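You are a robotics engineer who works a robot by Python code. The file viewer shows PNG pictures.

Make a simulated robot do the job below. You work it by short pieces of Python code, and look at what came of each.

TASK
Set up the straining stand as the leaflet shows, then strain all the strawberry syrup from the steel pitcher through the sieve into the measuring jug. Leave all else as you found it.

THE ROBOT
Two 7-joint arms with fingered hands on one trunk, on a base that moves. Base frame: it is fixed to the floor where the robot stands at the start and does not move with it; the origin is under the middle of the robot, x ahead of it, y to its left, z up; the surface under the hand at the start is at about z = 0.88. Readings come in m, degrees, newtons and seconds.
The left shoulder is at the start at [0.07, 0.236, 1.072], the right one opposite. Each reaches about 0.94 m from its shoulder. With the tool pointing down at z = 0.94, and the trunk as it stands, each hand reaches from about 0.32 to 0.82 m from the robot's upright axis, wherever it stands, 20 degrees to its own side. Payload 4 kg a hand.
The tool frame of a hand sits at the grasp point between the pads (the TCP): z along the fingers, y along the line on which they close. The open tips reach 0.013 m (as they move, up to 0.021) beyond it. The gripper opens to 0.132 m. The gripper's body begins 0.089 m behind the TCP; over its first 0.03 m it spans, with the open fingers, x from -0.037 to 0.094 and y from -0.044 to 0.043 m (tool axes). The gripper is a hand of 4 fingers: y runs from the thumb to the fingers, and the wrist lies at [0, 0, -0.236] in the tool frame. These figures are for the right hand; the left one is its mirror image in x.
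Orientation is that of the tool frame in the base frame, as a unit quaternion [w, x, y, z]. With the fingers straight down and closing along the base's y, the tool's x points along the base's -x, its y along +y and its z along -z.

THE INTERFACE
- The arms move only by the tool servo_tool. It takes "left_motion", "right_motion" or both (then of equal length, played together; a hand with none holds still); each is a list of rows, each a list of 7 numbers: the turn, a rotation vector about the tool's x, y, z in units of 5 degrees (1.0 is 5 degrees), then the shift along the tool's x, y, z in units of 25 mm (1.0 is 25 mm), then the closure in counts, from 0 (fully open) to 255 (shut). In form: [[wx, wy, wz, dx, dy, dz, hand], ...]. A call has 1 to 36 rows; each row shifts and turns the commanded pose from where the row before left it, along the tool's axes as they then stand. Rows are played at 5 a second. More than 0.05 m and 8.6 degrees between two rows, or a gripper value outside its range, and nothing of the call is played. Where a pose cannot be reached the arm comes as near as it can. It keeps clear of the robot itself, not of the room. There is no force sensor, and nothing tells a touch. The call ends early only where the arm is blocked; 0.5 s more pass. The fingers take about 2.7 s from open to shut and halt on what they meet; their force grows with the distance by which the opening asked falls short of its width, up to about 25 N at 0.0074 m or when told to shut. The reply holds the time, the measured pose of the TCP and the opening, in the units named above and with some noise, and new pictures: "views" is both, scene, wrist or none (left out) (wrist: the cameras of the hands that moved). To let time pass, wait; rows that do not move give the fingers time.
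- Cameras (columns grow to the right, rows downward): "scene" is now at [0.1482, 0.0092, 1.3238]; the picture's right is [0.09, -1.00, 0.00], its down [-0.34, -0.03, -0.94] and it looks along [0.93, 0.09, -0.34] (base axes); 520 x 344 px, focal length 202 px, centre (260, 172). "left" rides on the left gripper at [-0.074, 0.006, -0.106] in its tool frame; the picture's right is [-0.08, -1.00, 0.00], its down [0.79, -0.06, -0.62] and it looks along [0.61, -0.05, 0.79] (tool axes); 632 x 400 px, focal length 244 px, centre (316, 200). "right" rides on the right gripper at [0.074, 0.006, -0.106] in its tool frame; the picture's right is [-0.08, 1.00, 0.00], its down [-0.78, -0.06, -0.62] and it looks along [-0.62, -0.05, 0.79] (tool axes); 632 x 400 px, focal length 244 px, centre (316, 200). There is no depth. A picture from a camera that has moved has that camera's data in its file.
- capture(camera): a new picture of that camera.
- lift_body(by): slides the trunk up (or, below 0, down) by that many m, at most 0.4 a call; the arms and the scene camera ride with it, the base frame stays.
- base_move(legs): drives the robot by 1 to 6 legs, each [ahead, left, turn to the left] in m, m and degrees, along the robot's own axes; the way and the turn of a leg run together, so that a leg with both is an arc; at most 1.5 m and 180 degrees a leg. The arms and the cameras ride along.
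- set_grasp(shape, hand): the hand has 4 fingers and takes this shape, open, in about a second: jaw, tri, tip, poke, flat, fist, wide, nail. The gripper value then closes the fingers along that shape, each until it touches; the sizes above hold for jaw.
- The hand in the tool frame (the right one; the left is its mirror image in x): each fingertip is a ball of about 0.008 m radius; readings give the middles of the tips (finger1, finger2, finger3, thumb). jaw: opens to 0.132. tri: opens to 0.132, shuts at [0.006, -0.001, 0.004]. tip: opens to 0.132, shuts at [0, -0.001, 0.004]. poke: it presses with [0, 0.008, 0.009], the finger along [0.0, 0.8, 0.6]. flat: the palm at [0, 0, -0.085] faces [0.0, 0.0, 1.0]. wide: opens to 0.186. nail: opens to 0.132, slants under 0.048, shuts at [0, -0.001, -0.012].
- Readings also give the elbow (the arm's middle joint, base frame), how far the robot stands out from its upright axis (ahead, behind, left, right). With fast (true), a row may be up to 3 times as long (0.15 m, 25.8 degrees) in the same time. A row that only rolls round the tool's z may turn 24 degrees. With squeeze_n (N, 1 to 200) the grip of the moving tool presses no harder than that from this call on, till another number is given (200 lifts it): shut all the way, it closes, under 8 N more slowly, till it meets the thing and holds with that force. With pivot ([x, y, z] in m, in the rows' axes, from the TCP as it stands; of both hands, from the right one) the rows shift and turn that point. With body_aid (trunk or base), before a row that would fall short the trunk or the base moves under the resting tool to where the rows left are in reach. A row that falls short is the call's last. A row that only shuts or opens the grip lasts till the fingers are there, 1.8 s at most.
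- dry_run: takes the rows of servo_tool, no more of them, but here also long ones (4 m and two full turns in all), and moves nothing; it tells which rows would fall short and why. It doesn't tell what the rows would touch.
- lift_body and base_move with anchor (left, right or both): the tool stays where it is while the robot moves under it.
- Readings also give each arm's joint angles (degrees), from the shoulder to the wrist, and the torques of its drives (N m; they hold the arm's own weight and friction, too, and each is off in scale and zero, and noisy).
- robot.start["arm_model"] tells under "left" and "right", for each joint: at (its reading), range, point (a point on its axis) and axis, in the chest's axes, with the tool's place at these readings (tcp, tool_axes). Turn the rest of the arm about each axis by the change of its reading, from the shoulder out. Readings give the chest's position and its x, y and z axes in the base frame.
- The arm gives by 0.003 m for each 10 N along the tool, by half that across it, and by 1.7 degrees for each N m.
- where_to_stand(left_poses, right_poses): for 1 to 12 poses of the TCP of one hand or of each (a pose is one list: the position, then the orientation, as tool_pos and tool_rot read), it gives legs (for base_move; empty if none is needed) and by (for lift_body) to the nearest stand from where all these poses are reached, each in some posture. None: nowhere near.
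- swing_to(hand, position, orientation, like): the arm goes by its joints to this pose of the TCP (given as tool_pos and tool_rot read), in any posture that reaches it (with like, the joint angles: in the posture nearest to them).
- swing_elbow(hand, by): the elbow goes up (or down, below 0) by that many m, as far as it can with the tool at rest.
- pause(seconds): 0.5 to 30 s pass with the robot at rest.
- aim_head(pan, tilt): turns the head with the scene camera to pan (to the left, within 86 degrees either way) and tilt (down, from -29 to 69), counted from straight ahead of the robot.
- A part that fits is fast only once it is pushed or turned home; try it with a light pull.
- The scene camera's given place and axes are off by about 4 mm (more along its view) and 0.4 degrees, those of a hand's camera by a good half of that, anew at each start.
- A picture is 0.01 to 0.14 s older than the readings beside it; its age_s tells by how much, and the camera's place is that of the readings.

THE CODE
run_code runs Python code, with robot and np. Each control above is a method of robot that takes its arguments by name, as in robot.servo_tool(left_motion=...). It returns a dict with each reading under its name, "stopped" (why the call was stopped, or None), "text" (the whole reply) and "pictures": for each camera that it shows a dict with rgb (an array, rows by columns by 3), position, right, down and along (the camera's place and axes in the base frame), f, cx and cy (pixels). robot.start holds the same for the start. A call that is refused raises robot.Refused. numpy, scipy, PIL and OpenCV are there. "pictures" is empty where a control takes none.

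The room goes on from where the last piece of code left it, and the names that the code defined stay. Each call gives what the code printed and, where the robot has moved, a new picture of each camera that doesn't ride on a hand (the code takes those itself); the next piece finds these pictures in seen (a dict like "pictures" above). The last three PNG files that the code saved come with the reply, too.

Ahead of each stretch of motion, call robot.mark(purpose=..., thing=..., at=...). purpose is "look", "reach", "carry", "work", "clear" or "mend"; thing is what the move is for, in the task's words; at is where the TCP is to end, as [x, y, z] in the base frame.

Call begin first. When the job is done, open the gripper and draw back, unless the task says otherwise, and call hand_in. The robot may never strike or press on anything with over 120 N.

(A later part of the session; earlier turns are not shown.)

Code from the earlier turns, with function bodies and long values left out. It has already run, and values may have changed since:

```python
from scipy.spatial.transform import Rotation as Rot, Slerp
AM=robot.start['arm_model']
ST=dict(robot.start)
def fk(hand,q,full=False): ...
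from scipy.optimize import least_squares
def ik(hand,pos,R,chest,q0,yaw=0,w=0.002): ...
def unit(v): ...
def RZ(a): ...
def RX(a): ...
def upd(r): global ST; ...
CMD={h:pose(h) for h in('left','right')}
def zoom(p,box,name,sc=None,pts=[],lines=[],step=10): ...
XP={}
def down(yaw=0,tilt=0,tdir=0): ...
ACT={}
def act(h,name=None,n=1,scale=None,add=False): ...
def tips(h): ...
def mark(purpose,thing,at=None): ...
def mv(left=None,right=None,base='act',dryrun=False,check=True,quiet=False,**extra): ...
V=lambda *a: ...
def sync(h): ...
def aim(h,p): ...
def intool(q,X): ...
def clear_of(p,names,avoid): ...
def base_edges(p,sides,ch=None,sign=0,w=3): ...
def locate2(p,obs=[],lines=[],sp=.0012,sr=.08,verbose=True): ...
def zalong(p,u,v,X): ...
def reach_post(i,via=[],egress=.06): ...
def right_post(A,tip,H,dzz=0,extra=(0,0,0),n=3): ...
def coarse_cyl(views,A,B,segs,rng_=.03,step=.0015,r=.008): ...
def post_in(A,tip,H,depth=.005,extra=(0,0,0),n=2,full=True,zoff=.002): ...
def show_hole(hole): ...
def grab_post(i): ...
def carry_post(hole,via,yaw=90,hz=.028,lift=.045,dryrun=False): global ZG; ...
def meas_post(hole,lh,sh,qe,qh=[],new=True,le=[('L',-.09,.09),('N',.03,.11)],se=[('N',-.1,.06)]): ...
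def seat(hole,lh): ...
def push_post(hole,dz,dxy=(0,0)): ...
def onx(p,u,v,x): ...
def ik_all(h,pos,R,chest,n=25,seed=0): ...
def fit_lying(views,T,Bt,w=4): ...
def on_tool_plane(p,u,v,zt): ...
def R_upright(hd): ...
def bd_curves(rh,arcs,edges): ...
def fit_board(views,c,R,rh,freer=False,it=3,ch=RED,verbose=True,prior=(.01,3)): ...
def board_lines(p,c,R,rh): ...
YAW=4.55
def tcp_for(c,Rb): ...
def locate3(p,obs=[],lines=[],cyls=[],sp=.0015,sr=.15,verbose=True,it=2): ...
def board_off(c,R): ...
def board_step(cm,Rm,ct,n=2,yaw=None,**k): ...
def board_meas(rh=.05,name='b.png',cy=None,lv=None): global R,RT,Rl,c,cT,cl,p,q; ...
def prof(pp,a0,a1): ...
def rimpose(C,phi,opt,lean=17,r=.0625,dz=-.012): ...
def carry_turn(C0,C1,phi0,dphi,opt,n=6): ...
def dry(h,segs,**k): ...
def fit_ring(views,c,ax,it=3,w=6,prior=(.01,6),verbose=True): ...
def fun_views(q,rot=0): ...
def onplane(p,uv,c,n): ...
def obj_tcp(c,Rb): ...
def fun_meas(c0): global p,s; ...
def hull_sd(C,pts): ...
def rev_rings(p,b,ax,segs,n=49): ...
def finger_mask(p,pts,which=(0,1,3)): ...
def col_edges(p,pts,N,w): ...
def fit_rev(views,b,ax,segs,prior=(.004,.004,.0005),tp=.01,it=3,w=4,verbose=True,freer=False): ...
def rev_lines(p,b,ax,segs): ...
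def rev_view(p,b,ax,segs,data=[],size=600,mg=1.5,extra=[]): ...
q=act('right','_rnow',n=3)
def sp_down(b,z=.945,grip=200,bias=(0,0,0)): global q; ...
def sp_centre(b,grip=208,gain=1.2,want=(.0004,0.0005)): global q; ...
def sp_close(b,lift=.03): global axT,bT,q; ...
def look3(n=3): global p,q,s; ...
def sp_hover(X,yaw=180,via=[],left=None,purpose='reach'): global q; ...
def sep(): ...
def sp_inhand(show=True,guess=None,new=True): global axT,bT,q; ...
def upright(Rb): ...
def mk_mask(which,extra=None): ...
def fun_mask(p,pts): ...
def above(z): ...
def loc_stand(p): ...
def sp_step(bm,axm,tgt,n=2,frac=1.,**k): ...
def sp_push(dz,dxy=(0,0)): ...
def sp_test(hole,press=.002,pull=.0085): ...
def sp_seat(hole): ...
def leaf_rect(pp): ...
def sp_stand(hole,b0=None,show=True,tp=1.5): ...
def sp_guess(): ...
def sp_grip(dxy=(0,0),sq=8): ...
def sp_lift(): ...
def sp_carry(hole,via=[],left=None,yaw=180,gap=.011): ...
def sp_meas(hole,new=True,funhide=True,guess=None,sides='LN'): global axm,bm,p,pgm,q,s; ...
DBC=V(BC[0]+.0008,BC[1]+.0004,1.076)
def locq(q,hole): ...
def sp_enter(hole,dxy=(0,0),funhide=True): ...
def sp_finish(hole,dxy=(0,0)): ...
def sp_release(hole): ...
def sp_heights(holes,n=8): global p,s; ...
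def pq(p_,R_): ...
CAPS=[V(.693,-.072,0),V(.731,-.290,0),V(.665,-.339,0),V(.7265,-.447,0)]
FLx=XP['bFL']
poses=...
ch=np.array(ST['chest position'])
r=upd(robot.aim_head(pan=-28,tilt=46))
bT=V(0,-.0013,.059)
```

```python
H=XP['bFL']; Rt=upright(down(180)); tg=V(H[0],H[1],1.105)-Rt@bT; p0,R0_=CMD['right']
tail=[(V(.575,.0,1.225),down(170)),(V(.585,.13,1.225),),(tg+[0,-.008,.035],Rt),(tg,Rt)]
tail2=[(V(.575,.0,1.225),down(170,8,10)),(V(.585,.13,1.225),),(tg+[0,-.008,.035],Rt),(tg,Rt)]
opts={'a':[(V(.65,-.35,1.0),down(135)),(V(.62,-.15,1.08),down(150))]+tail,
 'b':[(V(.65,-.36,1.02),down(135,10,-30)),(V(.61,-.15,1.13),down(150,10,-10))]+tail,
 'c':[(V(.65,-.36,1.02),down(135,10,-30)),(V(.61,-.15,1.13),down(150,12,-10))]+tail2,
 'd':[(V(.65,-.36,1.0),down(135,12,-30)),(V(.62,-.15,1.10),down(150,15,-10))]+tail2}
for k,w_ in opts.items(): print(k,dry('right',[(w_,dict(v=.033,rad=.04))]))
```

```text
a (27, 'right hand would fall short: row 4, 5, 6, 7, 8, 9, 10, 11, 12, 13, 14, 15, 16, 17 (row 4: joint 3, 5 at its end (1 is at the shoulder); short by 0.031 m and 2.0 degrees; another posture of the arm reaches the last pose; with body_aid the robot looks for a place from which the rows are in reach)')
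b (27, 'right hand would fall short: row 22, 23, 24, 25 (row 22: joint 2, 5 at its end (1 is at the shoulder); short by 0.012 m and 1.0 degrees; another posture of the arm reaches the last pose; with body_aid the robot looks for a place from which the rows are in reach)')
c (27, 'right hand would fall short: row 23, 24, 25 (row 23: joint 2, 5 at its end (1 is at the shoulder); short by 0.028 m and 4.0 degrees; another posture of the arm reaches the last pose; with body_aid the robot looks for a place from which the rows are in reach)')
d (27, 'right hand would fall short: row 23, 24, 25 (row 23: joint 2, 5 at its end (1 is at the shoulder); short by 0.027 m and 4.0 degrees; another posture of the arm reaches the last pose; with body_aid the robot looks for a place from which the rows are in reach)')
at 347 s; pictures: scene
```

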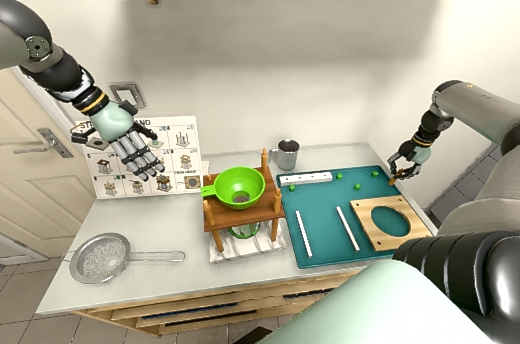

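```python
for dz in(.05,.08):
    D=V(0,0,dz)
    for k,w_ in {'a':[(V(.64,-.33,1.07),down(135)),(V(.61,-.15,1.14),down(150))]+tail,'b':[(V(.64,-.33,1.07),down(135,8,-30)),(V(.61,-.15,1.15),down(150,8,-10))]+tail}.items():
        w2=[(x[0]-D,)+tuple(x[1:]) for x in w_]
        print(dz,k,dry('right',[(w2,dict(v=.033,rad=.04)),([(tg-D+[0,0,-.03],),(tg-D+[0,0,.055],)],dict(ease=False))]))
    for c_ in CAPS[1:]:
        print('  cap',dry('right',[([(c_+[0,0,.96]-D,down(120)),(c_+[0,0,.905]-D,)],dict())]))
```

```text
0.05 a (30, 'right hand would fall short: row 3, 4, 5, 6, 7, 8, 9, 10, 11, 12, 13, 14, 15 (row 3: joint 3, 5 at its end (1 is at the shoulder); short by 0.026 m and 1.0 degrees; another posture of the arm reaches the last pose; with body_aid the robot looks for a place from which the rows are in reach)')
0.05 b (30, 'right hand would fall short: row 22, 23, 24, 26, 30 (row 22: joint 2, 5 at its end (1 is at the shoulder); short by 0.027 m and 3.0 degrees; another posture of the arm reaches the last pose; with body_aid the robot looks for a place from which the rows are in reach)')
  cap (9, 'every row is in reach')
  cap (8, 'every row is in reach')
  cap (6, 'every row is in reach')
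0.08 a (30, 'right hand would fall short: row 4, 5, 6, 7, 8, 9, 10, 12 (row 4: joint 3, 5 at its end (1 is at the shoulder); short by 0.031 m and 1.0 degrees; another posture of the arm reaches the last pose; with body_aid the robot looks for a place from which the rows are in reach)')
0.08 b (30, 'right hand would fall short: row 22, 23, 24, 25, 30 (row 22: joint 2, 5 at its end (1 is at the shoulder); short by 0.022 m and 2.0 degrees; another posture of the arm reaches the last pose; with body_aid the robot looks for a place from which the rows are in reach)')
  cap (10, 'every row is in reach')
  cap (8, 'every row is in reach')
  cap (7, 'every row is in reach')
at 347 s; pictures: scene
```

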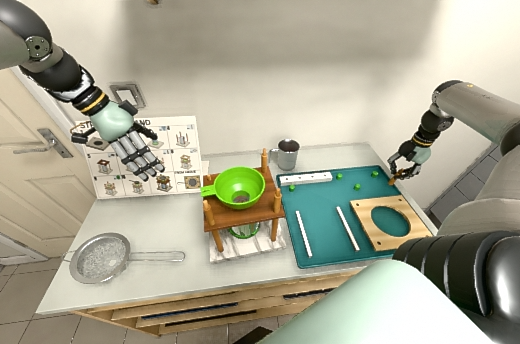

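```python
def sweep(h,pos,R,dz=0,q0=None,n=40):
    ch=np.array(ST['chest position'])+[0,0,dz]; yb=ST['robot x, y, heading'][2]; rg=np.array(AM[h]['range'],float); rng=np.random.default_rng(0); sol=[]
    for i in range(n):
        qq,ep,er=ik(h,pos,R,ch,rng.uniform(rg[:,0]*.9,rg[:,1]*.9),yaw=yb,w=.0005)
        if ep<.0005 and er<.2: sol.append((qq,RZ(yb)@fk(h,qq,True)[2][3]+ch))
    sol.sort(key=lambda s:(s[0][2]>0,s[0][1]))
    last=None
    for qq,el in sol:
        if last is None or np.abs(qq-last).max()>6: print('   ',qq.round(0),el.round(2)); last=qq
print(ST['right_joint angles'],ST['right_elbow']); sweep('right',*CMD['right'])
print('FL high'); sweep('right',tg+[0,0,.04],Rt)
print('mid'); sweep('right',V(.575,0,1.225),down(170))
print('mid2'); sweep('right',V(.61,-.15,1.14),down(150))
```

```text
[113.9, 84.1, -128.0, 54.0, -79.6, 10.1, -138.0] [0.3854, -0.3753, 1.3289]
    [  79.   84.  -86.   51.  -84.    3. -141.] [ 0.39 -0.37  1.31]
    [  87.   84.  -96.   51.  -83.    5. -141.] [ 0.39 -0.37  1.32]
    [ -34.  113.  -19.   67.  -43.   37. -111.] [ 0.41 -0.34  1.41]
    [-37. 119. -28.  70. -27.  41. -99.] [ 0.43 -0.33  1.43]
    [-39. 122. -32.  71. -19.  42. -93.] [ 0.44 -0.32  1.44]
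    [-41. 125. -36.  72.  -9.  43. -86.] [ 0.45 -0.3   1.44]
    [-44. 127. -40.  72.   0.  43. -80.] [ 0.46 -0.29  1.45]
    [-48. 129. -43.  72.  10.  43. -73.] [ 0.47 -0.28  1.44]
    [-60. 135. -54.  68.  39.  38. -53.] [ 0.5  -0.25  1.42]
    [  26.   35.   61.   71.  -20. -115.  114.] [ 0.41 -0.24  1.09]
    [  24.   36.   57.   72.   -8. -115.  106.] [ 0.41 -0.24  1.09]
    [  22.   37.   55.   72.    0. -114.  100.] [ 0.4  -0.25  1.09]
    [  20.   39.   48.   71.   20. -115.   86.] [ 0.39 -0.26  1.09]
    [ 88.  40.  98.  51.  84.   3. -19.] [ 0.53 -0.22  1.31]
    [113.  44. 121.  65.  50.  34. -44.] [ 0.51 -0.24  1.4 ]
    [126.  48. 131.  71.  25.  42. -63.] [ 0.48 -0.26  1.43]
    [141.  57. 147.  72. -17.  43. -92.] [ 0.44 -0.31  1.44]
    [ -54.   98.   33.   55.  -76.   15. -135.] [ 0.39 -0.37  1.34]
FL high
    [ 127.   12. -116.   80.  -84.   38.  -98.] [ 0.49 -0.02  1.52]
mid
    [ 150.   48. -129.  116.  -84.   37.  -92.] [ 0.43 -0.25  1.53]
    [161. -23. 144. 120.  46.  47. -53.] [0.29 0.08 1.62]
    [-30. 132.  51. 116. -84.  37. -92.] [ 0.43 -0.25  1.53]
    [-13. 146.  24. 119. -56.  45. -86.] [ 0.36 -0.21  1.6 ]
mid2
    [-10. 135.  -1. 117. -56.  33. -88.] [ 0.37 -0.28  1.56]
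    [-10. 141.  -6. 118. -47.  35. -86.] [ 0.36 -0.26  1.58]
    [-11. 147. -11. 118. -37.  36. -83.] [ 0.36 -0.23  1.6 ]
    [114. -17.  93. 114.  84.  23. -46.] [0.47 0.1  1.46]
    [133. -13. 115. 117.  59.  32. -52.] [0.43 0.07 1.55]
    [154.   1. 140. 119.  20.  38. -64.] [ 0.38 -0.04  1.63]
    [159.   7. 147. 119.   7.  39. -68.] [ 0.37 -0.08  1.63]
    [-19. 115.  25. 114. -84.  23. -95.] [ 0.39 -0.34  1.46]
    [-12. 126.   9. 116. -69.  29. -92.] [ 0.38 -0.31  1.52]
    [-10. 133.   1. 117. -58.  32. -89.] [ 0.37 -0.29  1.55]
at 347 s; pictures: none, as the robot has not moved
```

```python
from scipy.optimize import minimize
RGR=np.array(AM['right']['range'],float)
def margin(pos,R,chest,yaw,q0,h='right'):
    Rc=RZ(yaw); pos=Rc.T@(np.array(pos)-chest); R=Rc.T@R; rg=np.array(AM[h]['range'],float)
    def f(q):
        p_,Rt_=fk(h,q); m=np.minimum(q-rg[:,0],rg[:,1]-q)
        return np.r_[(p_-pos)*1000,np.degrees(Rot.from_matrix(R.T@Rt_).as_rotvec())*5,np.maximum(0,15-m)*.02,(q-q0)*.0005]
    s=least_squares(f,np.array(q0,float),max_nfev=60); q=s.x
    return (np.min(np.minimum(q-rg[:,0],rg[:,1]-q)) if np.abs(s.fun[:6]).max()<1 else -99),q
PS={'FL':(tg+[0,0,.04],Rt),'mid':(V(.58,0,1.225),down(170)),'mid2':(V(.61,-.15,1.14),down(150)),'LBp':(V(.58,-.374,.91),down(90)),'LBm':(V(.61,-.12,1.2),down(92)),'LB':(V(.63,.142,1.2),down(94)),
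 'NR':(V(.4826,.0455,1.21),down(150)),'NL':(V(.469,.215,1.21),down(180)),'FR':(V(.632,.057,1.21),down(150)),'c2':(CAPS[1]+[0,0,.905],down(120)),'c4':(CAPS[3]+[0,0,.905],down(110)),'c4h':(CAPS[3]+[0,0,.96],down(110))}
print(list(PS))
for yb in(0,8,14,21):
    for dz in(0,.06,.12):
        ch=V(.0617,.1183,1.3226+dz); o=[]
        for k,(p_,R_) in PS.items():
            m,qq=margin(p_,R_,ch,yb,[125,30,-125,80,-70,30,-90]); o.append('%4.0f(%3.0f)'%(m,qq[1]))
        print(yb,dz,' '.join(o))
```

```text
['FL', 'mid', 'mid2', 'LBp', 'LBm', 'LB', 'NR', 'NL', 'FR', 'c2', 'c4', 'c4h']
0 0   -1(-24)   15( 19)   14( 35)   15( 59)   13( 29)   15( -5)   15( 22)   15( -3)   15(  7)   15( 26)  -23( 27)  -19( 27)
0 0.06    2(-21)   15( 21)   15( 38)   15( 56)   15( 32)   15( -3)   15( 23)   15( -3)   15(  9)   15( 18)  -99( 28)  -25( 28)
0 0.12    3(-20)   16( 23)   16( 38)   15( 52)   15( 35)   15( -1)   17( 22)   18( -4)   15( 11)   -6( 15)  -99( 27)  -99( 28)
8 0   12(-11)   15( 28)    9( 47)   15( 74)    9( 40)   15(  7)   15( 31)   15(  6)   15( 18)   15( 42)   -5( 37)   -5( 38)
8 0.06   15( -8)   15( 32)   12( 50)   15( 70)   11( 44)   15(  9)   15( 32)   15(  6)   15( 21)   15( 39)  -12( 36)   -6( 37)
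8 0.12   16( -7)   15( 34)   15( 51)   15( 65)   14( 46)   15( 11)   16( 32)   18(  5)   15( 23)   15( 33)  -99( 36)  -13( 36)
14 0   15( -2)   13( 35)    3( 57)   14( 86)    4( 49)   15( 15)   15( 37)   15( 13)   15( 25)   15( 54)    8( 46)    9( 48)
14 0.06   15(  1)   15( 39)    7( 60)   15( 81)    6( 53)   15( 18)   12( 39)   15( 13)   15( 29)   15( 50)    2( 44)    8( 46)
14 0.12   15(  2)   15( 41)   11( 62)  -18(136)    9( 56)   15( 20)   11( 39)   18( 12)   15( 31)   15( 45)  -99( 43)    1( 44)
21 0   15(  8)    8( 44)   -7( 70)   15( 98)   -6( 60)   15( 24)   10( 44)   15( 20)   12( 35)   15( 67)   15( 63)   13( 65)
21 0.06   15( 11)   10( 48)   -3( 74)   15( 94)   -3( 65)   15( 28)    7( 46)   15( 21)   14( 38)   -7(133)   15( 57)   15( 62)
21 0.12   15( 13)   12( 51)    3( 76)   15( 86)    1( 69)   15( 30)    5( 48)   18( 20)   15( 41)   15( 57)    4( 51)   15( 56)
at 347 s; pictures: none, as the robot has not moved
```

```python
import itertools
res=[]
for (x1,z1),(x2,y2,z2),l1,l2,td,yw in itertools.product([(.68,.985),(.66,1.0)],[(.68,-.14,1.05),(.63,-.10,1.10)],[0,6],[5,10],[-20,30],[0]):
    w_=[(V(x1,-.30,z1),down(135,l1,td)),(V(x2,y2,z2),down(150,l2,td)),(V(.585,-.01,1.215),down(170,l2*.5,td)),(V(.585,.13,1.22),down(180)),(tg+[0,-.008,.035],Rt),(tg,Rt)]
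    n_,t_=dry('right',[(w_,dict(v=.035,rad=.04)),([(tg+[0,0,-.03],),(tg+[0,0,.04],)],dict(ease=False))])
    print((x1,z1),(x2,y2,z2),l1,l2,td,n_,t_[:130])
```

```text
(0.68, 0.985) (0.68, -0.14, 1.05) 0 5 -20 29 every row is in reach
(0.68, 0.985) (0.68, -0.14, 1.05) 0 5 30 29 every row is in reach
(0.68, 0.985) (0.68, -0.14, 1.05) 0 10 -20 29 every row is in reach
(0.68, 0.985) (0.68, -0.14, 1.05) 0 10 30 29 every row is in reach
(0.68, 0.985) (0.68, -0.14, 1.05) 6 5 -20 29 every row is in reach
(0.68, 0.985) (0.68, -0.14, 1.05) 6 5 30 29 every row is in reach
(0.68, 0.985) (0.68, -0.14, 1.05) 6 10 -20 29 every row is in reach
(0.68, 0.985) (0.68, -0.14, 1.05) 6 10 30 29 every row is in reach
(0.68, 0.985) (0.63, -0.1, 1.1) 0 5 -20 29 every row is in reach
(0.68, 0.985) (0.63, -0.1, 1.1) 0 5 30 29 every row is in reach
(0.68, 0.985) (0.63, -0.1, 1.1) 0 10 -20 29 every row is in reach
(0.68, 0.985) (0.63, -0.1, 1.1) 0 10 30 29 every row is in reach
(0.68, 0.985) (0.63, -0.1, 1.1) 6 5 -20 29 every row is in reach
(0.68, 0.985) (0.63, -0.1, 1.1) 6 5 30 29 every row is in reach
(0.68, 0.985) (0.63, -0.1, 1.1) 6 10 -20 29 every row is in reach
(0.68, 0.985) (0.63, -0.1, 1.1) 6 10 30 29 every row is in reach
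(0.66, 1.0) (0.68, -0.14, 1.05) 0 5 -20 29 every row is in reach
(0.66, 1.0) (0.68, -0.14, 1.05) 0 5 30 29 every row is in reach
(0.66, 1.0) (0.68, -0.14, 1.05) 0 10 -20 29 every row is in reach
(0.66, 1.0) (0.68, -0.14, 1.05) 0 10 30 29 every row is in reach
(0.66, 1.0) (0.68, -0.14, 1.05) 6 5 -20 29 every row is in reach
(0.66, 1.0) (0.68, -0.14, 1.05) 6 5 30 29 every row is in reach
(0.66, 1.0) (0.68, -0.14, 1.05) 6 10 -20 29 every row is in reach
(0.66, 1.0) (0.68, -0.14, 1.05) 6 10 30 29 every row is in reach
(0.66, 1.0) (0.63, -0.1, 1.1) 0 5 -20 29 every row is in reach
(0.66, 1.0) (0.63, -0.1, 1.1) 0 5 30 29 every row is in reach
(0.66, 1.0) (0.63, -0.1, 1.1) 0 10 -20 29 every row is in reach
(0.66, 1.0) (0.63, -0.1, 1.1) 0 10 30 29 every row is in reach
(0.66, 1.0) (0.63, -0.1, 1.1) 6 5 -20 29 every row is in reach
(0.66, 1.0) (0.63, -0.1, 1.1) 6 5 30 29 right hand would fall short: row 7, 22, 23, 24, 29 (row 7: joint 5 at its end (1 is at the shoulder); short by 0.031 m and 2.0 deg
(0.66, 1.0) (0.63, -0.1, 1.1) 6 10 -20 29 right hand would fall short: row 7 (row 7: joint 3, 5 at its end (1 is at the shoulder); short by 0.023 m and 2.0 degrees; another
(0.66, 1.0) (0.63, -0.1, 1.1) 6 10 30 29 right hand would fall short: row 7, 22, 23, 24, 29 (row 7: joint 5 at its end (1 is at the shoulder); short by 0.019 m and 1.0 deg
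at 347 s; pictures: scene
```

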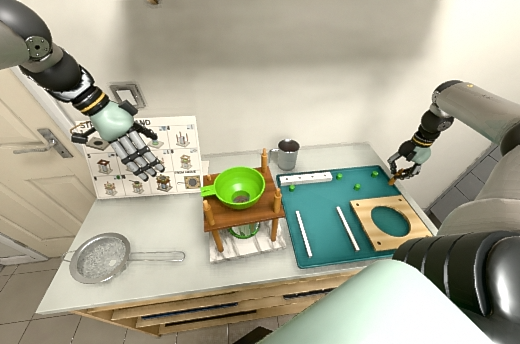

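```python
w_=[(V(.68,-.30,.99),down(135,2,-20)),(V(.67,-.14,1.06),down(150,7,-10)),(V(.585,-.01,1.22),down(170,3,-10)),(V(.585,.13,1.222),down(180)),(tg+[0,-.008,.035],Rt),(tg,Rt)]
mark('carry','short post',tg)
mv(right=[(w_,dict(v=.035,rad=.04))],base='cmd'); robot.pause(seconds=.5)
sp_meas('bFL',funhide=False); zoom(q,(0,0,632,300),'b.png',2,lines=board_lines(q,DBC,RZ(YAW),.05));
```

```text
right 26 rows t=353.5 at [0.6173 0.227  1.162 ] err [-1.4 -2.  -2. ] mm [0.05 0.03 0.01] open 0.0053
   q [129.8, 11.7, -124.9, 88.0, -70.4, 39.5, -89.2] tq [20.96, 0.85, 6.57, -7.4, 0.01, 0.06, 0.02] elbow [0.4788, -0.0189, 1.5293]
right jaw open 0.0053 [[0.0225, 0.0022, 0.0029], [0.0006, 0.0149, 0.0066], [-0.0232, 0.0001, 0.004], [-0.0001, -0.0153, 0.0038]]
right loc [-0.2  2.   0.1] [16, 12]
rev b [0.6162 0.2272 1.156 ] tilt [-0.23  0.49] sd [0.18 0.09 0.31] [0.19 0.3 ] bias [ 0.4   0.36 -0.02] n [53, 59, 22] rms 0.76
bottom-peg [-2.2 -0.2  7.5] tilt [-0.2  0.5] pinch in tool [-0.7  1.7  6.3] sep 0.0303
b.png origin 0 0 scale 2
at 354 s; pictures: scene, a.png, b.png
```

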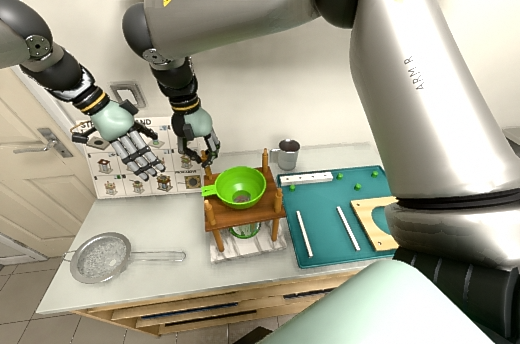

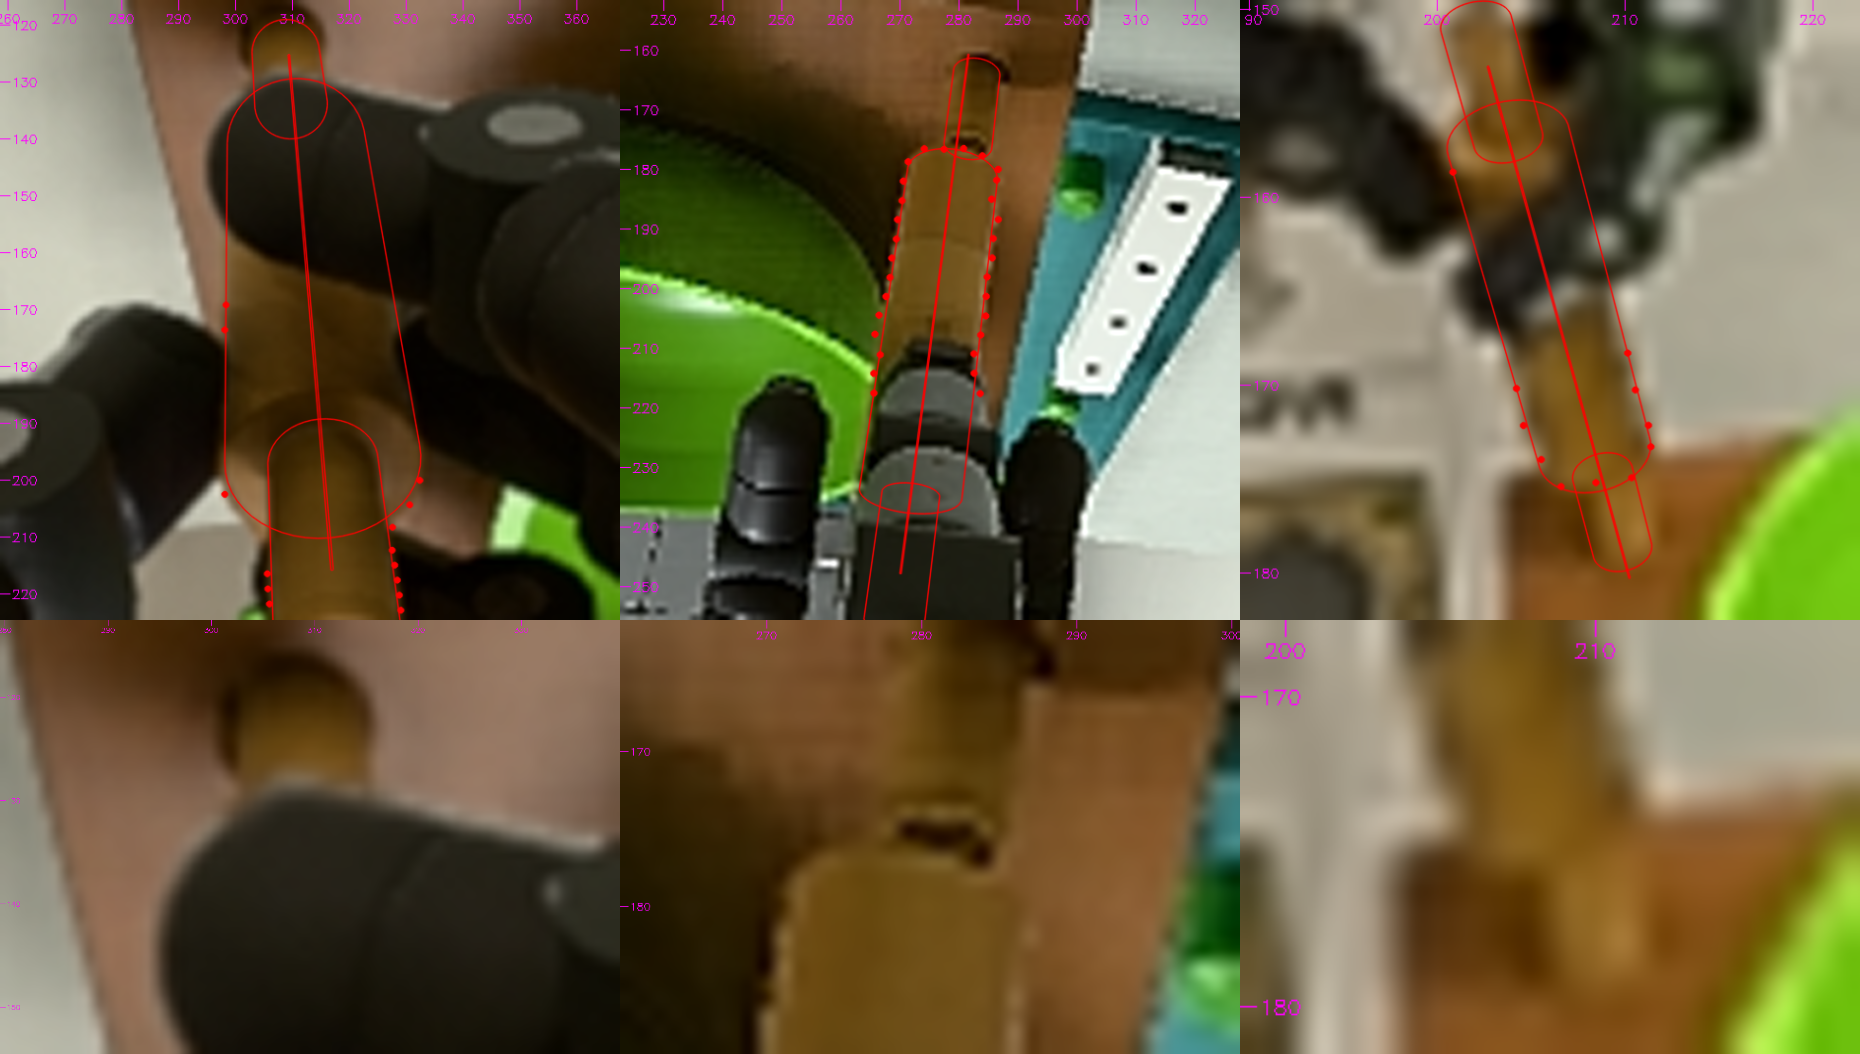

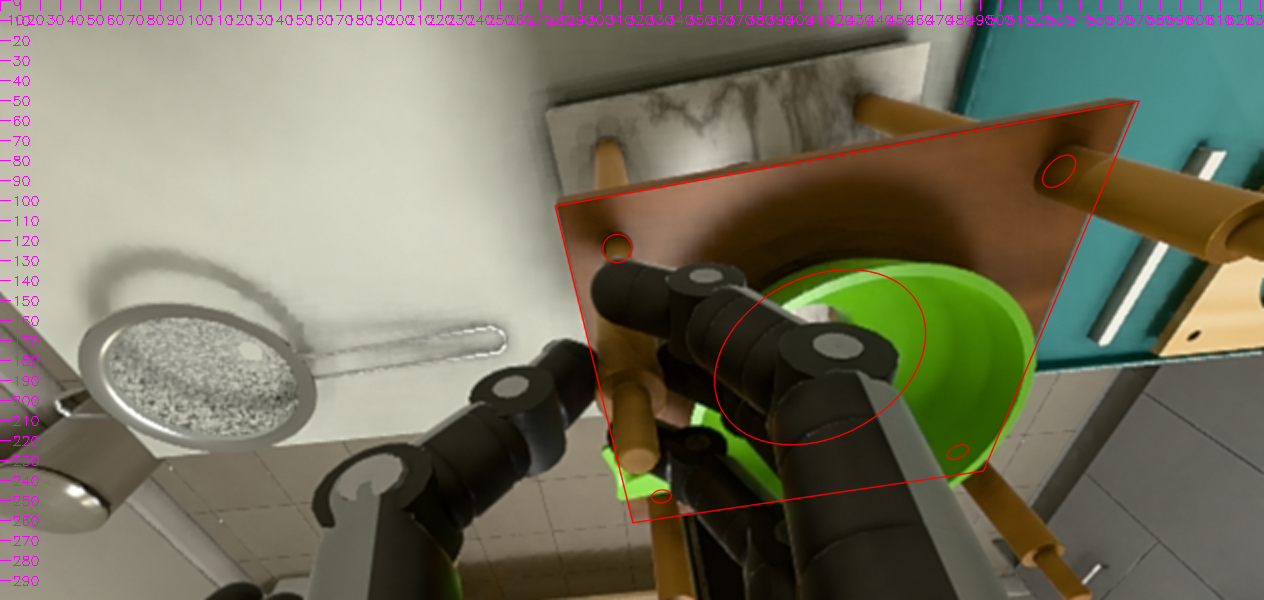

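```python
sp_step(bm,axm,V(H[0],H[1],1.0975),n=2)
sp_meas('bFL',funhide=False)
d=V(H[0],H[1],0)-bm
if np.hypot(d[0],d[1])<.0016:
    if sp_enter('bFL',d[:2]*.7,False): sp_finish('bFL')
```

```text
shift [ 2.5 -0.3 -4. ]
right 2 rows t=354.7 at [0.6182 0.2266 1.159 ] err [-2.9 -2.1 -1. ] mm [ 0.03 -0.17  0.06] open 0.0053
   q [129.2, 12.1, -124.9, 88.1, -69.8, 38.9, -89.1] tq [21.67, 1.41, 6.98, -6.89, 0.08, -0.08, 0.15] elbow [0.4803, -0.0222, 1.5241]
right jaw open 0.0053 [[0.0225, 0.0022, 0.0029], [0.0006, 0.0149, 0.0066], [-0.0232, 0.0001, 0.004], [-0.0001, -0.0153, 0.0038]]
right loc [-1.7  2.6  0.3] [13, 11]
rev b [0.6161 0.2274 1.1515] tilt [-3.71 -0.42] sd [0.22 0.11 0.38] [0.23 0.39] bias [0.6  0.37 0.02] n [54, 54, 20] rms 1.23
bottom-peg [1.  0.9 3.1] tilt [-3.7 -0.4] pinch in tool [-0.4  1.4  7.9] sep 0.0303
right 3 rows t=355.8 at [0.6189 0.2281 1.1502] err [-1.5  0.  -0.6] mm [-0.07 -0.3   0.04] open 0.0053
   q [128.4, 12.3, -124.9, 88.5, -69.2, 37.8, -88.5] tq [21.31, 0.93, 6.71, -7.6, 0.04, 0.1, 0.01] elbow [0.487, -0.0222, 1.5214]
right jaw open 0.0053 [[0.0225, 0.0022, 0.0029], [0.0004, 0.0144, 0.0044], [-0.0232, 0.0001, 0.004], [-0.0001, -0.0153, 0.0038]]
right loc [ 0.6  1.6 -0.1] [16, 9]
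rev b [0.618  0.2276 1.1431] tilt [-0.32  0.96] sd [0.2  0.1  0.36] [0.2  0.33] bias [ 0.42  0.18 -0.16] n [50, 57, 18] rms 0.91
bottom-peg [-0.4 -0.2 -5.4] tilt [-0.3  1. ] pinch in tool [-1.5  1.7  7.2] sep 0.0297
right 3 rows t=356.7 at [0.6193 0.2282 1.1346] err [-1.1  0.2 -0.1] mm [-0.06 -0.22  0.05] open 0.0055
   q [126.8, 12.5, -125.0, 89.0, -68.3, 36.1, -87.8] tq [20.79, 0.57, 6.56, -6.87, 0.14, 0.03, 0.04] elbow [0.4915, -0.0188, 1.5119]
right jaw open 0.0055 [[0.0225, 0.0022, 0.0029], [0.0003, 0.0144, 0.005], [-0.0232, 0.0001, 0.004], [-0.0001, -0.0153, 0.0038]]
at 357 s; pictures: scene, a.png
```

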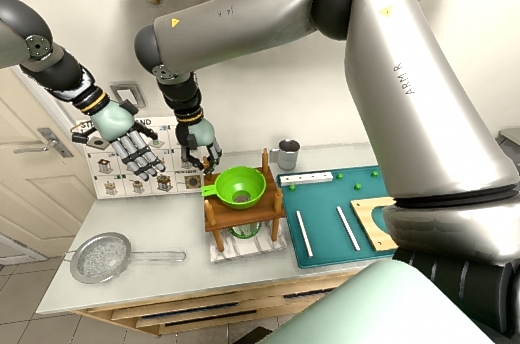

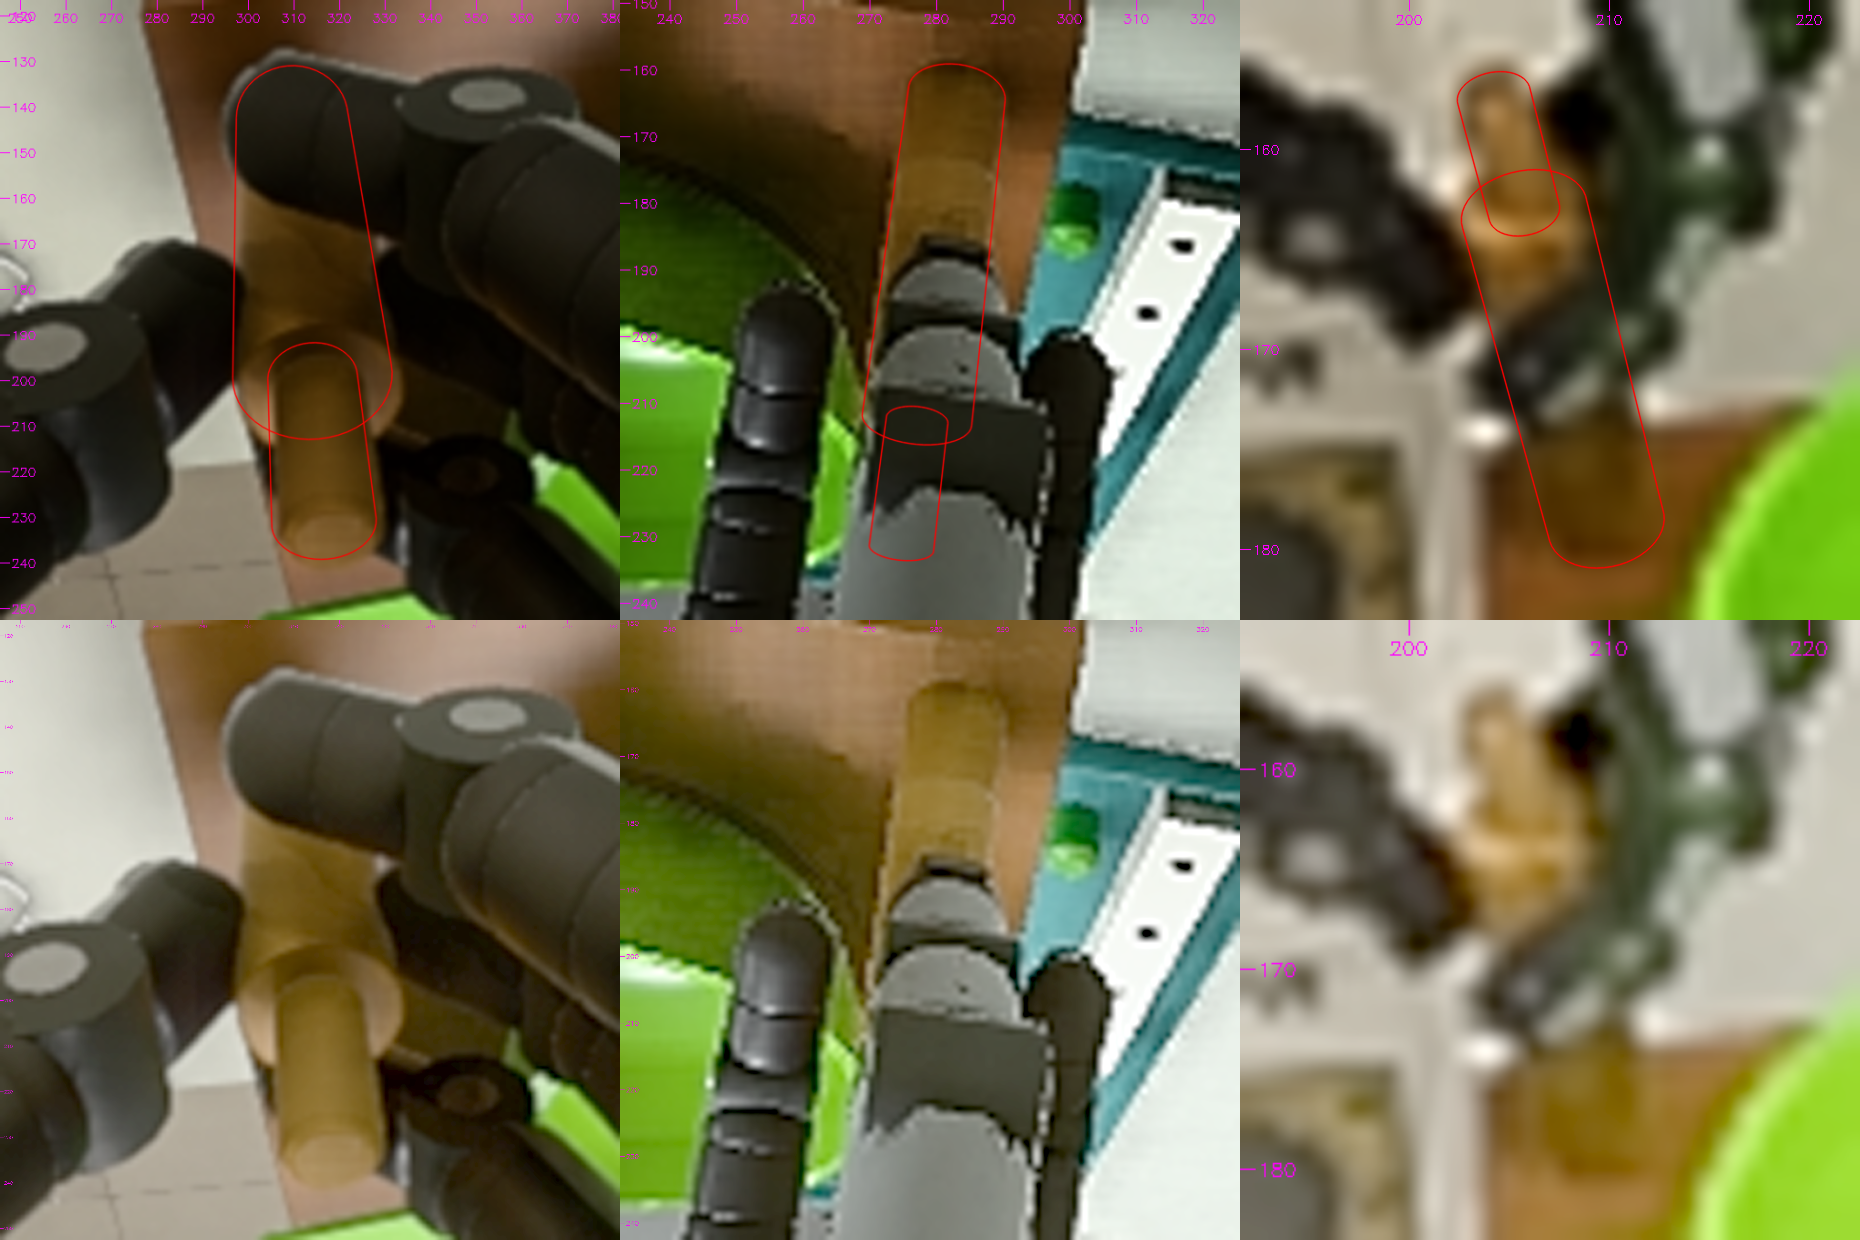

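```python
sp_release('bFL')
LC=(XP['lNL']+XP['lNR']+XP['lFL']+XP['lFR'])/4; print(LC,[XP[k] for k in('lNL','lNR','lFL','lFR')])
pre=V(LC[0]+.077,LC[1],.985)
for name,go in {'1':[(V(.585,.12,1.215),down(165),170),(V(.60,-.03,1.20),down(140,5,-10),160),(V(.65,-.16,1.06),down(110,5,-10),150),(V(.60,-.33,1.0),down(90),140),(pre,down(90),140)],
                '2':[(V(.585,.12,1.215),down(165),170),(V(.60,-.03,1.20),down(140,8,-10),160),(V(.62,-.2,1.08),down(110,10,-20),150),(pre,down(90),140)]}.items():
  for bk in([(V(.60,-.34,.96),),(V(.68,-.2,1.0),),(V(.70,-.12,1.19),down(92,3,0)),(V(.64,.1,1.205),down(94.5)),(V(.627,.142,1.18),)],
            [(V(.60,-.34,.97),),(V(.66,-.2,1.05),down(90,5,0)),(V(.68,-.12,1.21),down(92,6,0)),(V(.64,.1,1.21),down(94.5)),(V(.627,.142,1.18),)]):
    print(name,dry('right',[(go+[(pre-[0,0,.075],)],dict(v=.06,w=14)),(bk,dict(v=.06,w=14))]))
print(dry('left',[([(V(.53,.335,1.25),down(100,22,-80))],dict())]))
```

```text
right 5 rows t=359.2 at [0.6186 0.2269 1.1941] err [-1.9 -1.1 -0.9] mm [-0.04 -0.33  0.22] open 0.036
   q [132.5, 11.3, -124.5, 86.0, -72.8, 42.7, -92.0] tq [20.87, 1.13, 6.0, -7.93, -0.04, 0.07, 0.03] elbow [0.4704, -0.022, 1.5419]
rev b [0.621  0.2241 1.0759] tilt [-1.07  0.15] sd [0.39 0.19 0.72] [0.15 0.3 ] bias [-0.23] n [104] rms 0.66
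 peg base in tool [ 0.9  0.4 43.3]
[ 0.4996 -0.3741  0.9098] [array([ 0.4247, -0.2891,  0.9098]), array([ 0.4245, -0.4591,  0.9097]), array([ 0.5747, -0.2892,  0.9098]), array([ 0.5745, -0.4592,  0.9098])]
1 (29, 'right hand would fall short: row 10, 11, 12, 13, 14, 15, 16, 17, 18 (row 10: joint 3, 5 at its end (1 is at the shoulder); short by 0.034 m and 4.0 degrees; another posture of the arm reaches the last pose; with body_aid the robot looks for a place from which the rows are in reach)')
1 (29, 'right hand would fall short: row 10, 11, 12, 13, 14, 15, 16, 17, 18, 19 (row 10: joint 3, 5 at its end (1 is at the shoulder); short by 0.034 m and 4.0 degrees; another posture of the arm reaches the last pose; with body_aid the robot looks for a place from which the rows are in reach)')
2 (29, 'right hand would fall short: row 8, 9, 10, 11, 12, 13, 14, 15, 16, 17, 18 (row 8: joint 3, 5 at its end (1 is at the shoulder); short by 0.038 m and 5.0 degrees; another posture of the arm reaches the last pose; with body_aid the robot looks for a place from which the rows are in reach)')
2 (29, 'right hand would fall short: row 8, 9, 10, 11, 12, 13, 14, 15, 16, 17, 18, 19, 20 (row 8: joint 3, 5 at its end (1 is at the shoulder); short by 0.038 m and 5.0 degrees; another posture of the arm reaches the last pose; with body_aid the robot looks for a place from which the rows are in reach)')
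(5, 'every row is in reach')
at 359 s; pictures: scene, a.png
```

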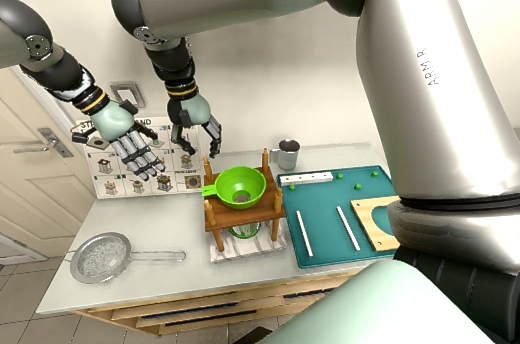

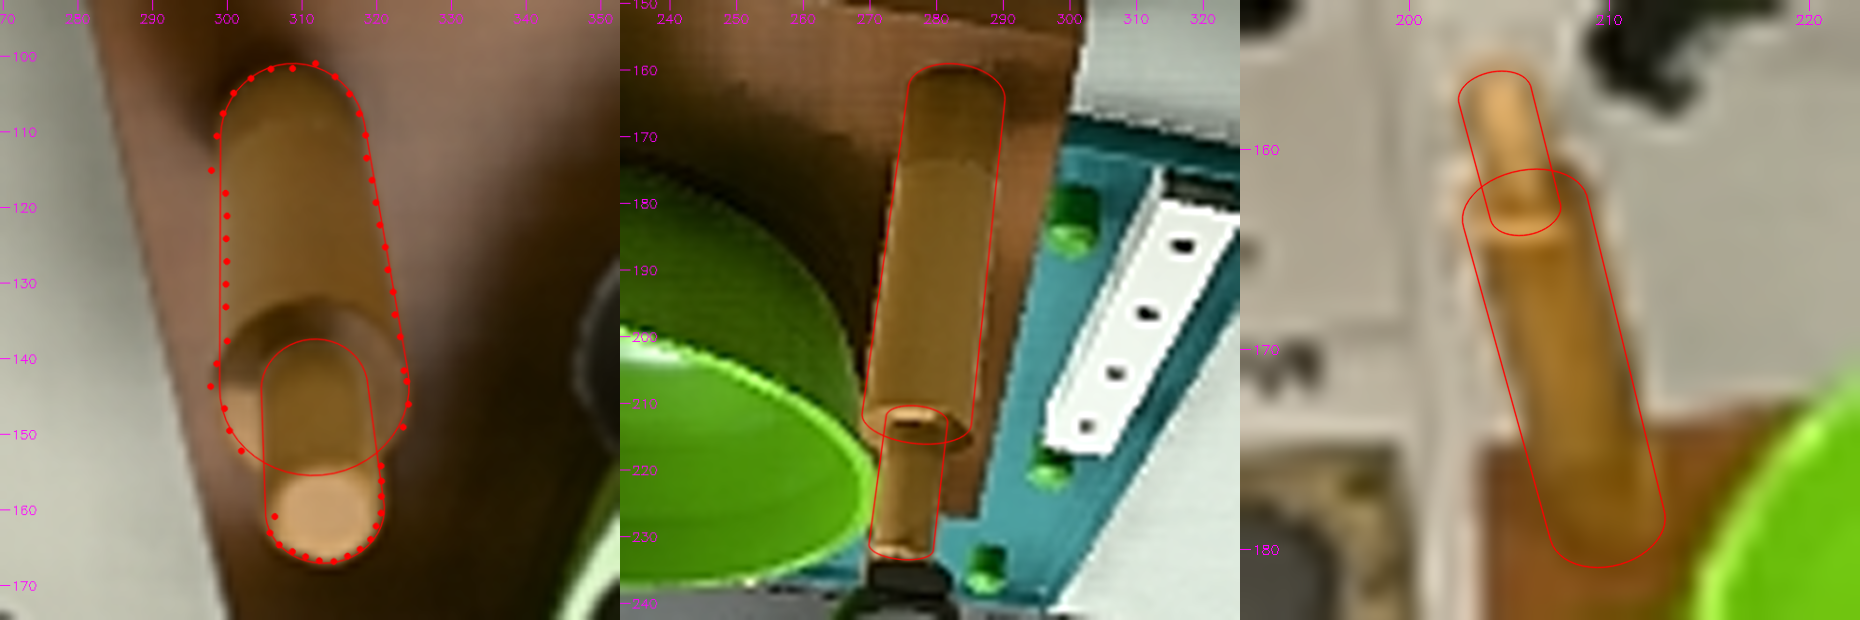

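```python
BO=V(*ST['robot x, y, heading'][:2],0); HB=ST['robot x, y, heading'][2]
def as_if(wps,head,dz=0,dxy=(0,0)):
    Q=RZ(HB-head); out=[]
    for w in wps:
        out.append((BO+Q@(np.array(w[0])-BO-[dxy[0],dxy[1],dz]),)+((Q@w[1],) if len(w)>1 and w[1] is not None else (None,)))
    return out
here=[(CMD['right'][0],CMD['right'][1])]
goLB=[(V(.585,.12,1.215),down(165)),(V(.60,-.03,1.20),down(140,5,-10)),(V(.63,-.18,1.06),down(110,5,-10)),(pre,down(90)),(pre-[0,0,.075],)]
bkLB=[(V(.60,-.34,.97),),(V(.66,-.2,1.05),down(90,2,0)),(V(.68,-.12,1.20),down(92,3,0)),(V(.64,.1,1.205),down(94.5)),(V(.627,.142,1.18),)]
def capway(c_,peg,y0,y1):
    H=XP[peg]
    return [(V(.60,-.03,1.21),down(y1,4,-10)),(V(.68,max(c_[1],-.2),1.05),down(y0,4,-10)),(c_+[0,0,.96],down(y0)),(c_+[0,0,.905],),(c_+[0,0,.96],),(V(.68,max(c_[1],-.2),1.05),down(y0,4,-10)),(V(.60,-.03,1.21),down(y1,4,-10)),(V(H[0],H[1],1.21),down(y1)),(V(H[0],H[1],1.175),)]
for head,dz in((14,0),(11,0),(8,0),(11,-.03),(8,-.04)):
    print(head,dz)
    print('  LB',dry('right',[(as_if(here+goLB+bkLB,head,dz),dict(v=.06,w=14))])[1][:150])
    for c_,peg,y0,y1 in((CAPS[3],'bFL',100,170),(CAPS[2],'bNR',120,150)):
        print('  cap',peg,dry('right',[(as_if(here+capway(c_,peg,y0,y1),head,dz),dict(v=.07,w=14))])[1][:150])
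```

```text
14 0
  LB right hand would fall short: row 13 (row 13: joint 3, 5 at its end (1 is at the shoulder); short by 0.011 m and 1.0 degrees; another posture of the ar
  cap bFL every row is in reach
  cap bNR every row is in reach
11 0
  LB every row is in reach
  cap bFL every row is in reach
  cap bNR every row is in reach
8 0
  LB right hand would fall short: row 3 (row 3: the arm would meet the other arm; short by 0.015 m and 1.0 degrees; another posture of the arm reaches the 
  cap bFL right hand would fall short: row 2, 16, 30, 31 (row 2: the arm would meet the other arm; short by 0.009 m and 1.0 degrees; no clear posture reaches th
  cap bNR right hand would fall short: row 2 (row 2: the arm would meet the other arm; short by 0.011 m and 1.0 degrees; another posture of the arm reaches the 
11 -0.03
  LB every row is in reach
  cap bFL every row is in reach
  cap bNR every row is in reach
8 -0.04
  LB right hand would fall short: row 3 (row 3: the arm would meet the other arm; short by 0.027 m and 3.0 degrees; another posture of the arm reaches the 
  cap bFL right hand would fall short: row 2, 3, 16, 30, 31 (row 2: the arm would meet the other arm; short by 0.009 m and 1.0 degrees; the last pose is in reac
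  cap bNR right hand would fall short: row 2, 3 (row 2: the arm would meet the other arm; short by 0.006 m and 1.0 degrees; another posture of the arm reaches t
at 359 s; pictures: scene
```

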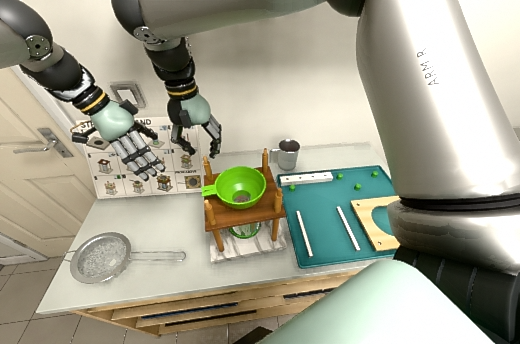

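```python
mark('reach','light board',[.629,.127,1.194])
r=upd(robot.base_move(legs=[[0.004,0,-10]],anchor='left')); print(ST['robot x, y, heading'],ST['stands out'],ST['right_joint angles'],ST['left_joint angles'])
for h in('left','right'):
    act(h,h+'m',n=2); CMD[h]=(ACT[h][0],ACT[h][1]); sync(h); print(h,ACT[h][0],CMD[h][0])
goLB=[(V(.60,-.03,1.20),down(140,5,-10),160),(V(.63,-.18,1.06),down(110,5,-10),145),(pre,down(90),140)]
mark('reach','light board',pre)
mv(right=[(goLB,dict(v=.04,rad=.05))],left=[([(V(.53,.338,1.25),down(100,22,-80))],dict(n=10))],base='cmd')
q=act('right','rq',n=3); q['loc']=np.zeros(6)
BVL=([(-175,-20),(10,30)],[('F',-.05,.10),('L',.02,.09)],['FL'])
c,R,data=fit_board([(q,*BVL)],LC,np.eye(3),.064,freer=True,ch=None)
print('in tool',intool(q,c))
zoom(q,(0,0,632,400),'a.png',2,lines=board_lines(q,c,R,.064),pts=[x for d in data for x in d[4]]);
```

```text
[0.0603, 0.1208, 10.6] [0.689, 0.288, 0.48, 0.356] [132.5, 11.3, -124.5, 85.9, -72.8, 42.7, -92.0] [121.5, 32.4, -112.7, 85.3, -66.5, 38.8, -29.7]
left [0.6274 0.3546 1.1884] [0.6283 0.3532 1.1888]
right [0.6321 0.1286 1.1946] [0.6318 0.1288 1.1942]
left 17 rows t=365.1 at [0.529  0.3377 1.2499] err [-1.  -0.3 -0.1] mm [ 0.   -0.1   0.03] open 0.1318
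   q [130.0, 42.8, -105.5, 105.2, -71.2, 40.7, -19.5] tq [15.95, -4.69, 8.43, -4.51, 0.5, 0.16, 0.26] elbow [0.2599, 0.6137, 1.4951]
right 17 rows t=365.1 at [ 0.5781 -0.3754  0.9853] err [ 1.4 -1.3  0.3] mm [ 0.34 -0.17  0.02] open 0.058
   q [127.6, 83.8, -135.6, 92.2, -81.3, 3.5, -72.1] tq [12.09, -8.08, 9.74, -0.99, 0.04, -0.08, 0.14] elbow [0.2959, -0.424, 1.3383]
board c [ 0.5006 -0.3746  0.9116] rot [ 0.07  0.02 -0.01] rh 0.0641 sd [0.09 0.18 0.21] [0.18 0.27 0.1 ] rms 0.63 holes [('FL', [-0.2, 0.1])]
in tool [-0.0004  0.0777  0.0735]
a.png origin 0 0 scale 2
at 365 s; pictures: scene, a.png
```

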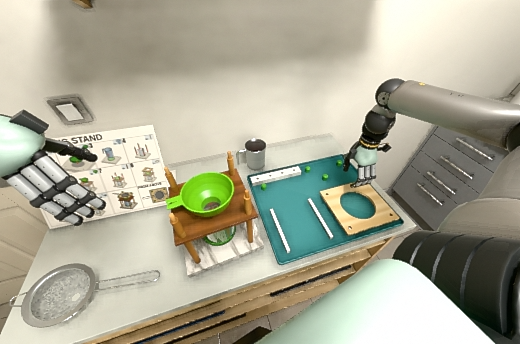

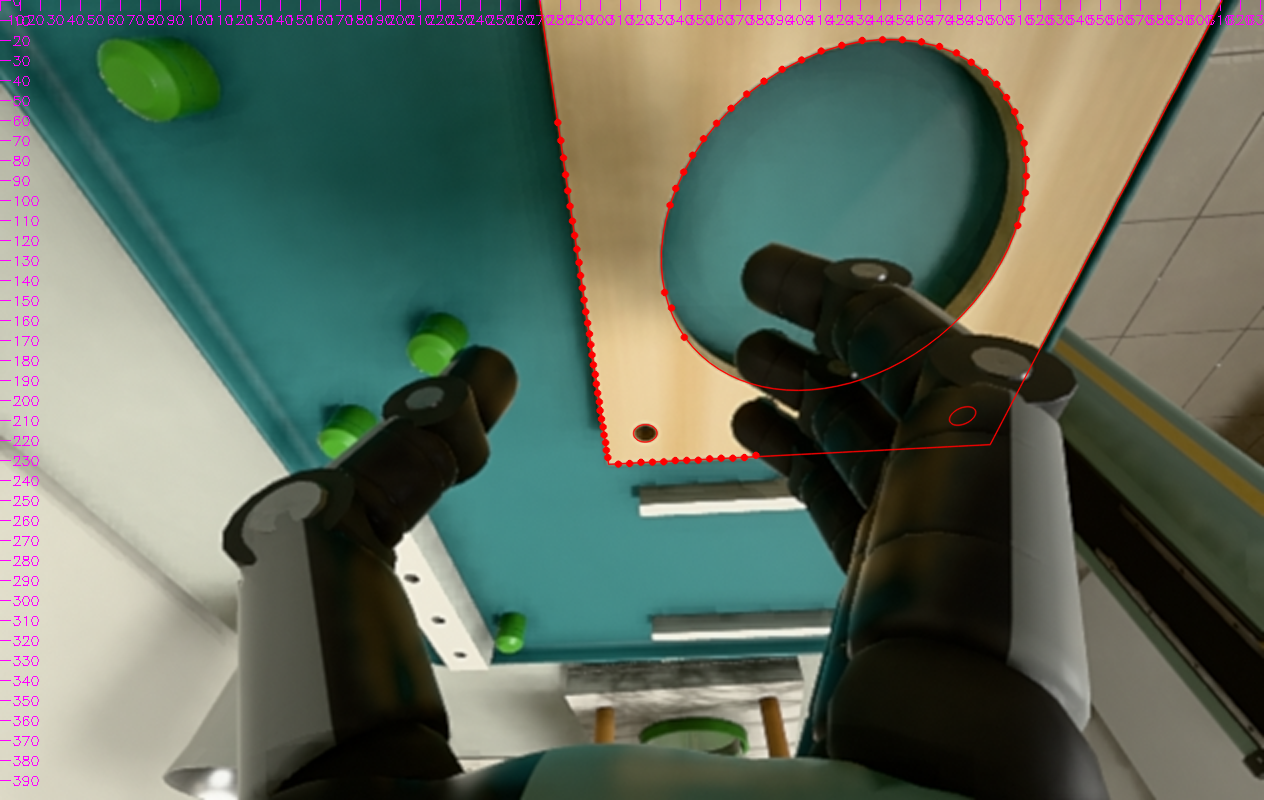

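```python
Gd=V(c[0]+.0768,c[1],0.9098)
mark('reach','light board',Gd)
g=aim('right',Gd); g[2]=Gd[2]-.001
mv(right=[([(g,down(90),152)],dict(v=.025))],base='cmd')
q=act('right','rq',n=3); q['loc']=np.zeros(6)
BVL=([(-175,-22),(12,30)],[('F',-.05,-.015),('F',.02,.10),('L',.02,.09),('N',.01,.035)],['FL'])
c,R,data=fit_board([(q,*BVL)],c,np.eye(3),.064,ch=None)
print('in tool',intool(q,c)); tips('right')
zoom(q,(150,0,632,330),'a.png',3,lines=board_lines(q,c,R,.064),pts=[x for d in data for x in d[4]]);
```

```text
right 5 rows t=367.3 at [ 0.5774 -0.3711  0.9075] err [ 1.4  2.2 -1.3] mm [0.22 0.03 0.03] open 0.0544
   q [111.0, 81.5, -131.7, 90.2, -68.8, 3.1, -71.1] tq [11.38, -4.83, 8.63, -1.63, 0.04, 0.09, 0.15] elbow [0.3101, -0.4162, 1.3245]
board c [ 0.5005 -0.3742  0.9108] rot [0.11 0.18 0.05] rh 0.064 sd [0.06 0.06 0.07] [0.06 0.1  0.05] rms 1.24 holes [('FL', [-0.2, 0.0])]
in tool [ 0.003   0.0769 -0.0033]
right jaw open 0.0544 [[0.0231, 0.0362, 0.0044], [0.0001, 0.0349, 0.0061], [-0.0223, 0.0349, 0.0048], [-0.0004, -0.0358, 0.0028]]
a.png origin 150 0 scale 3
at 367 s; pictures: scene, a.png
```

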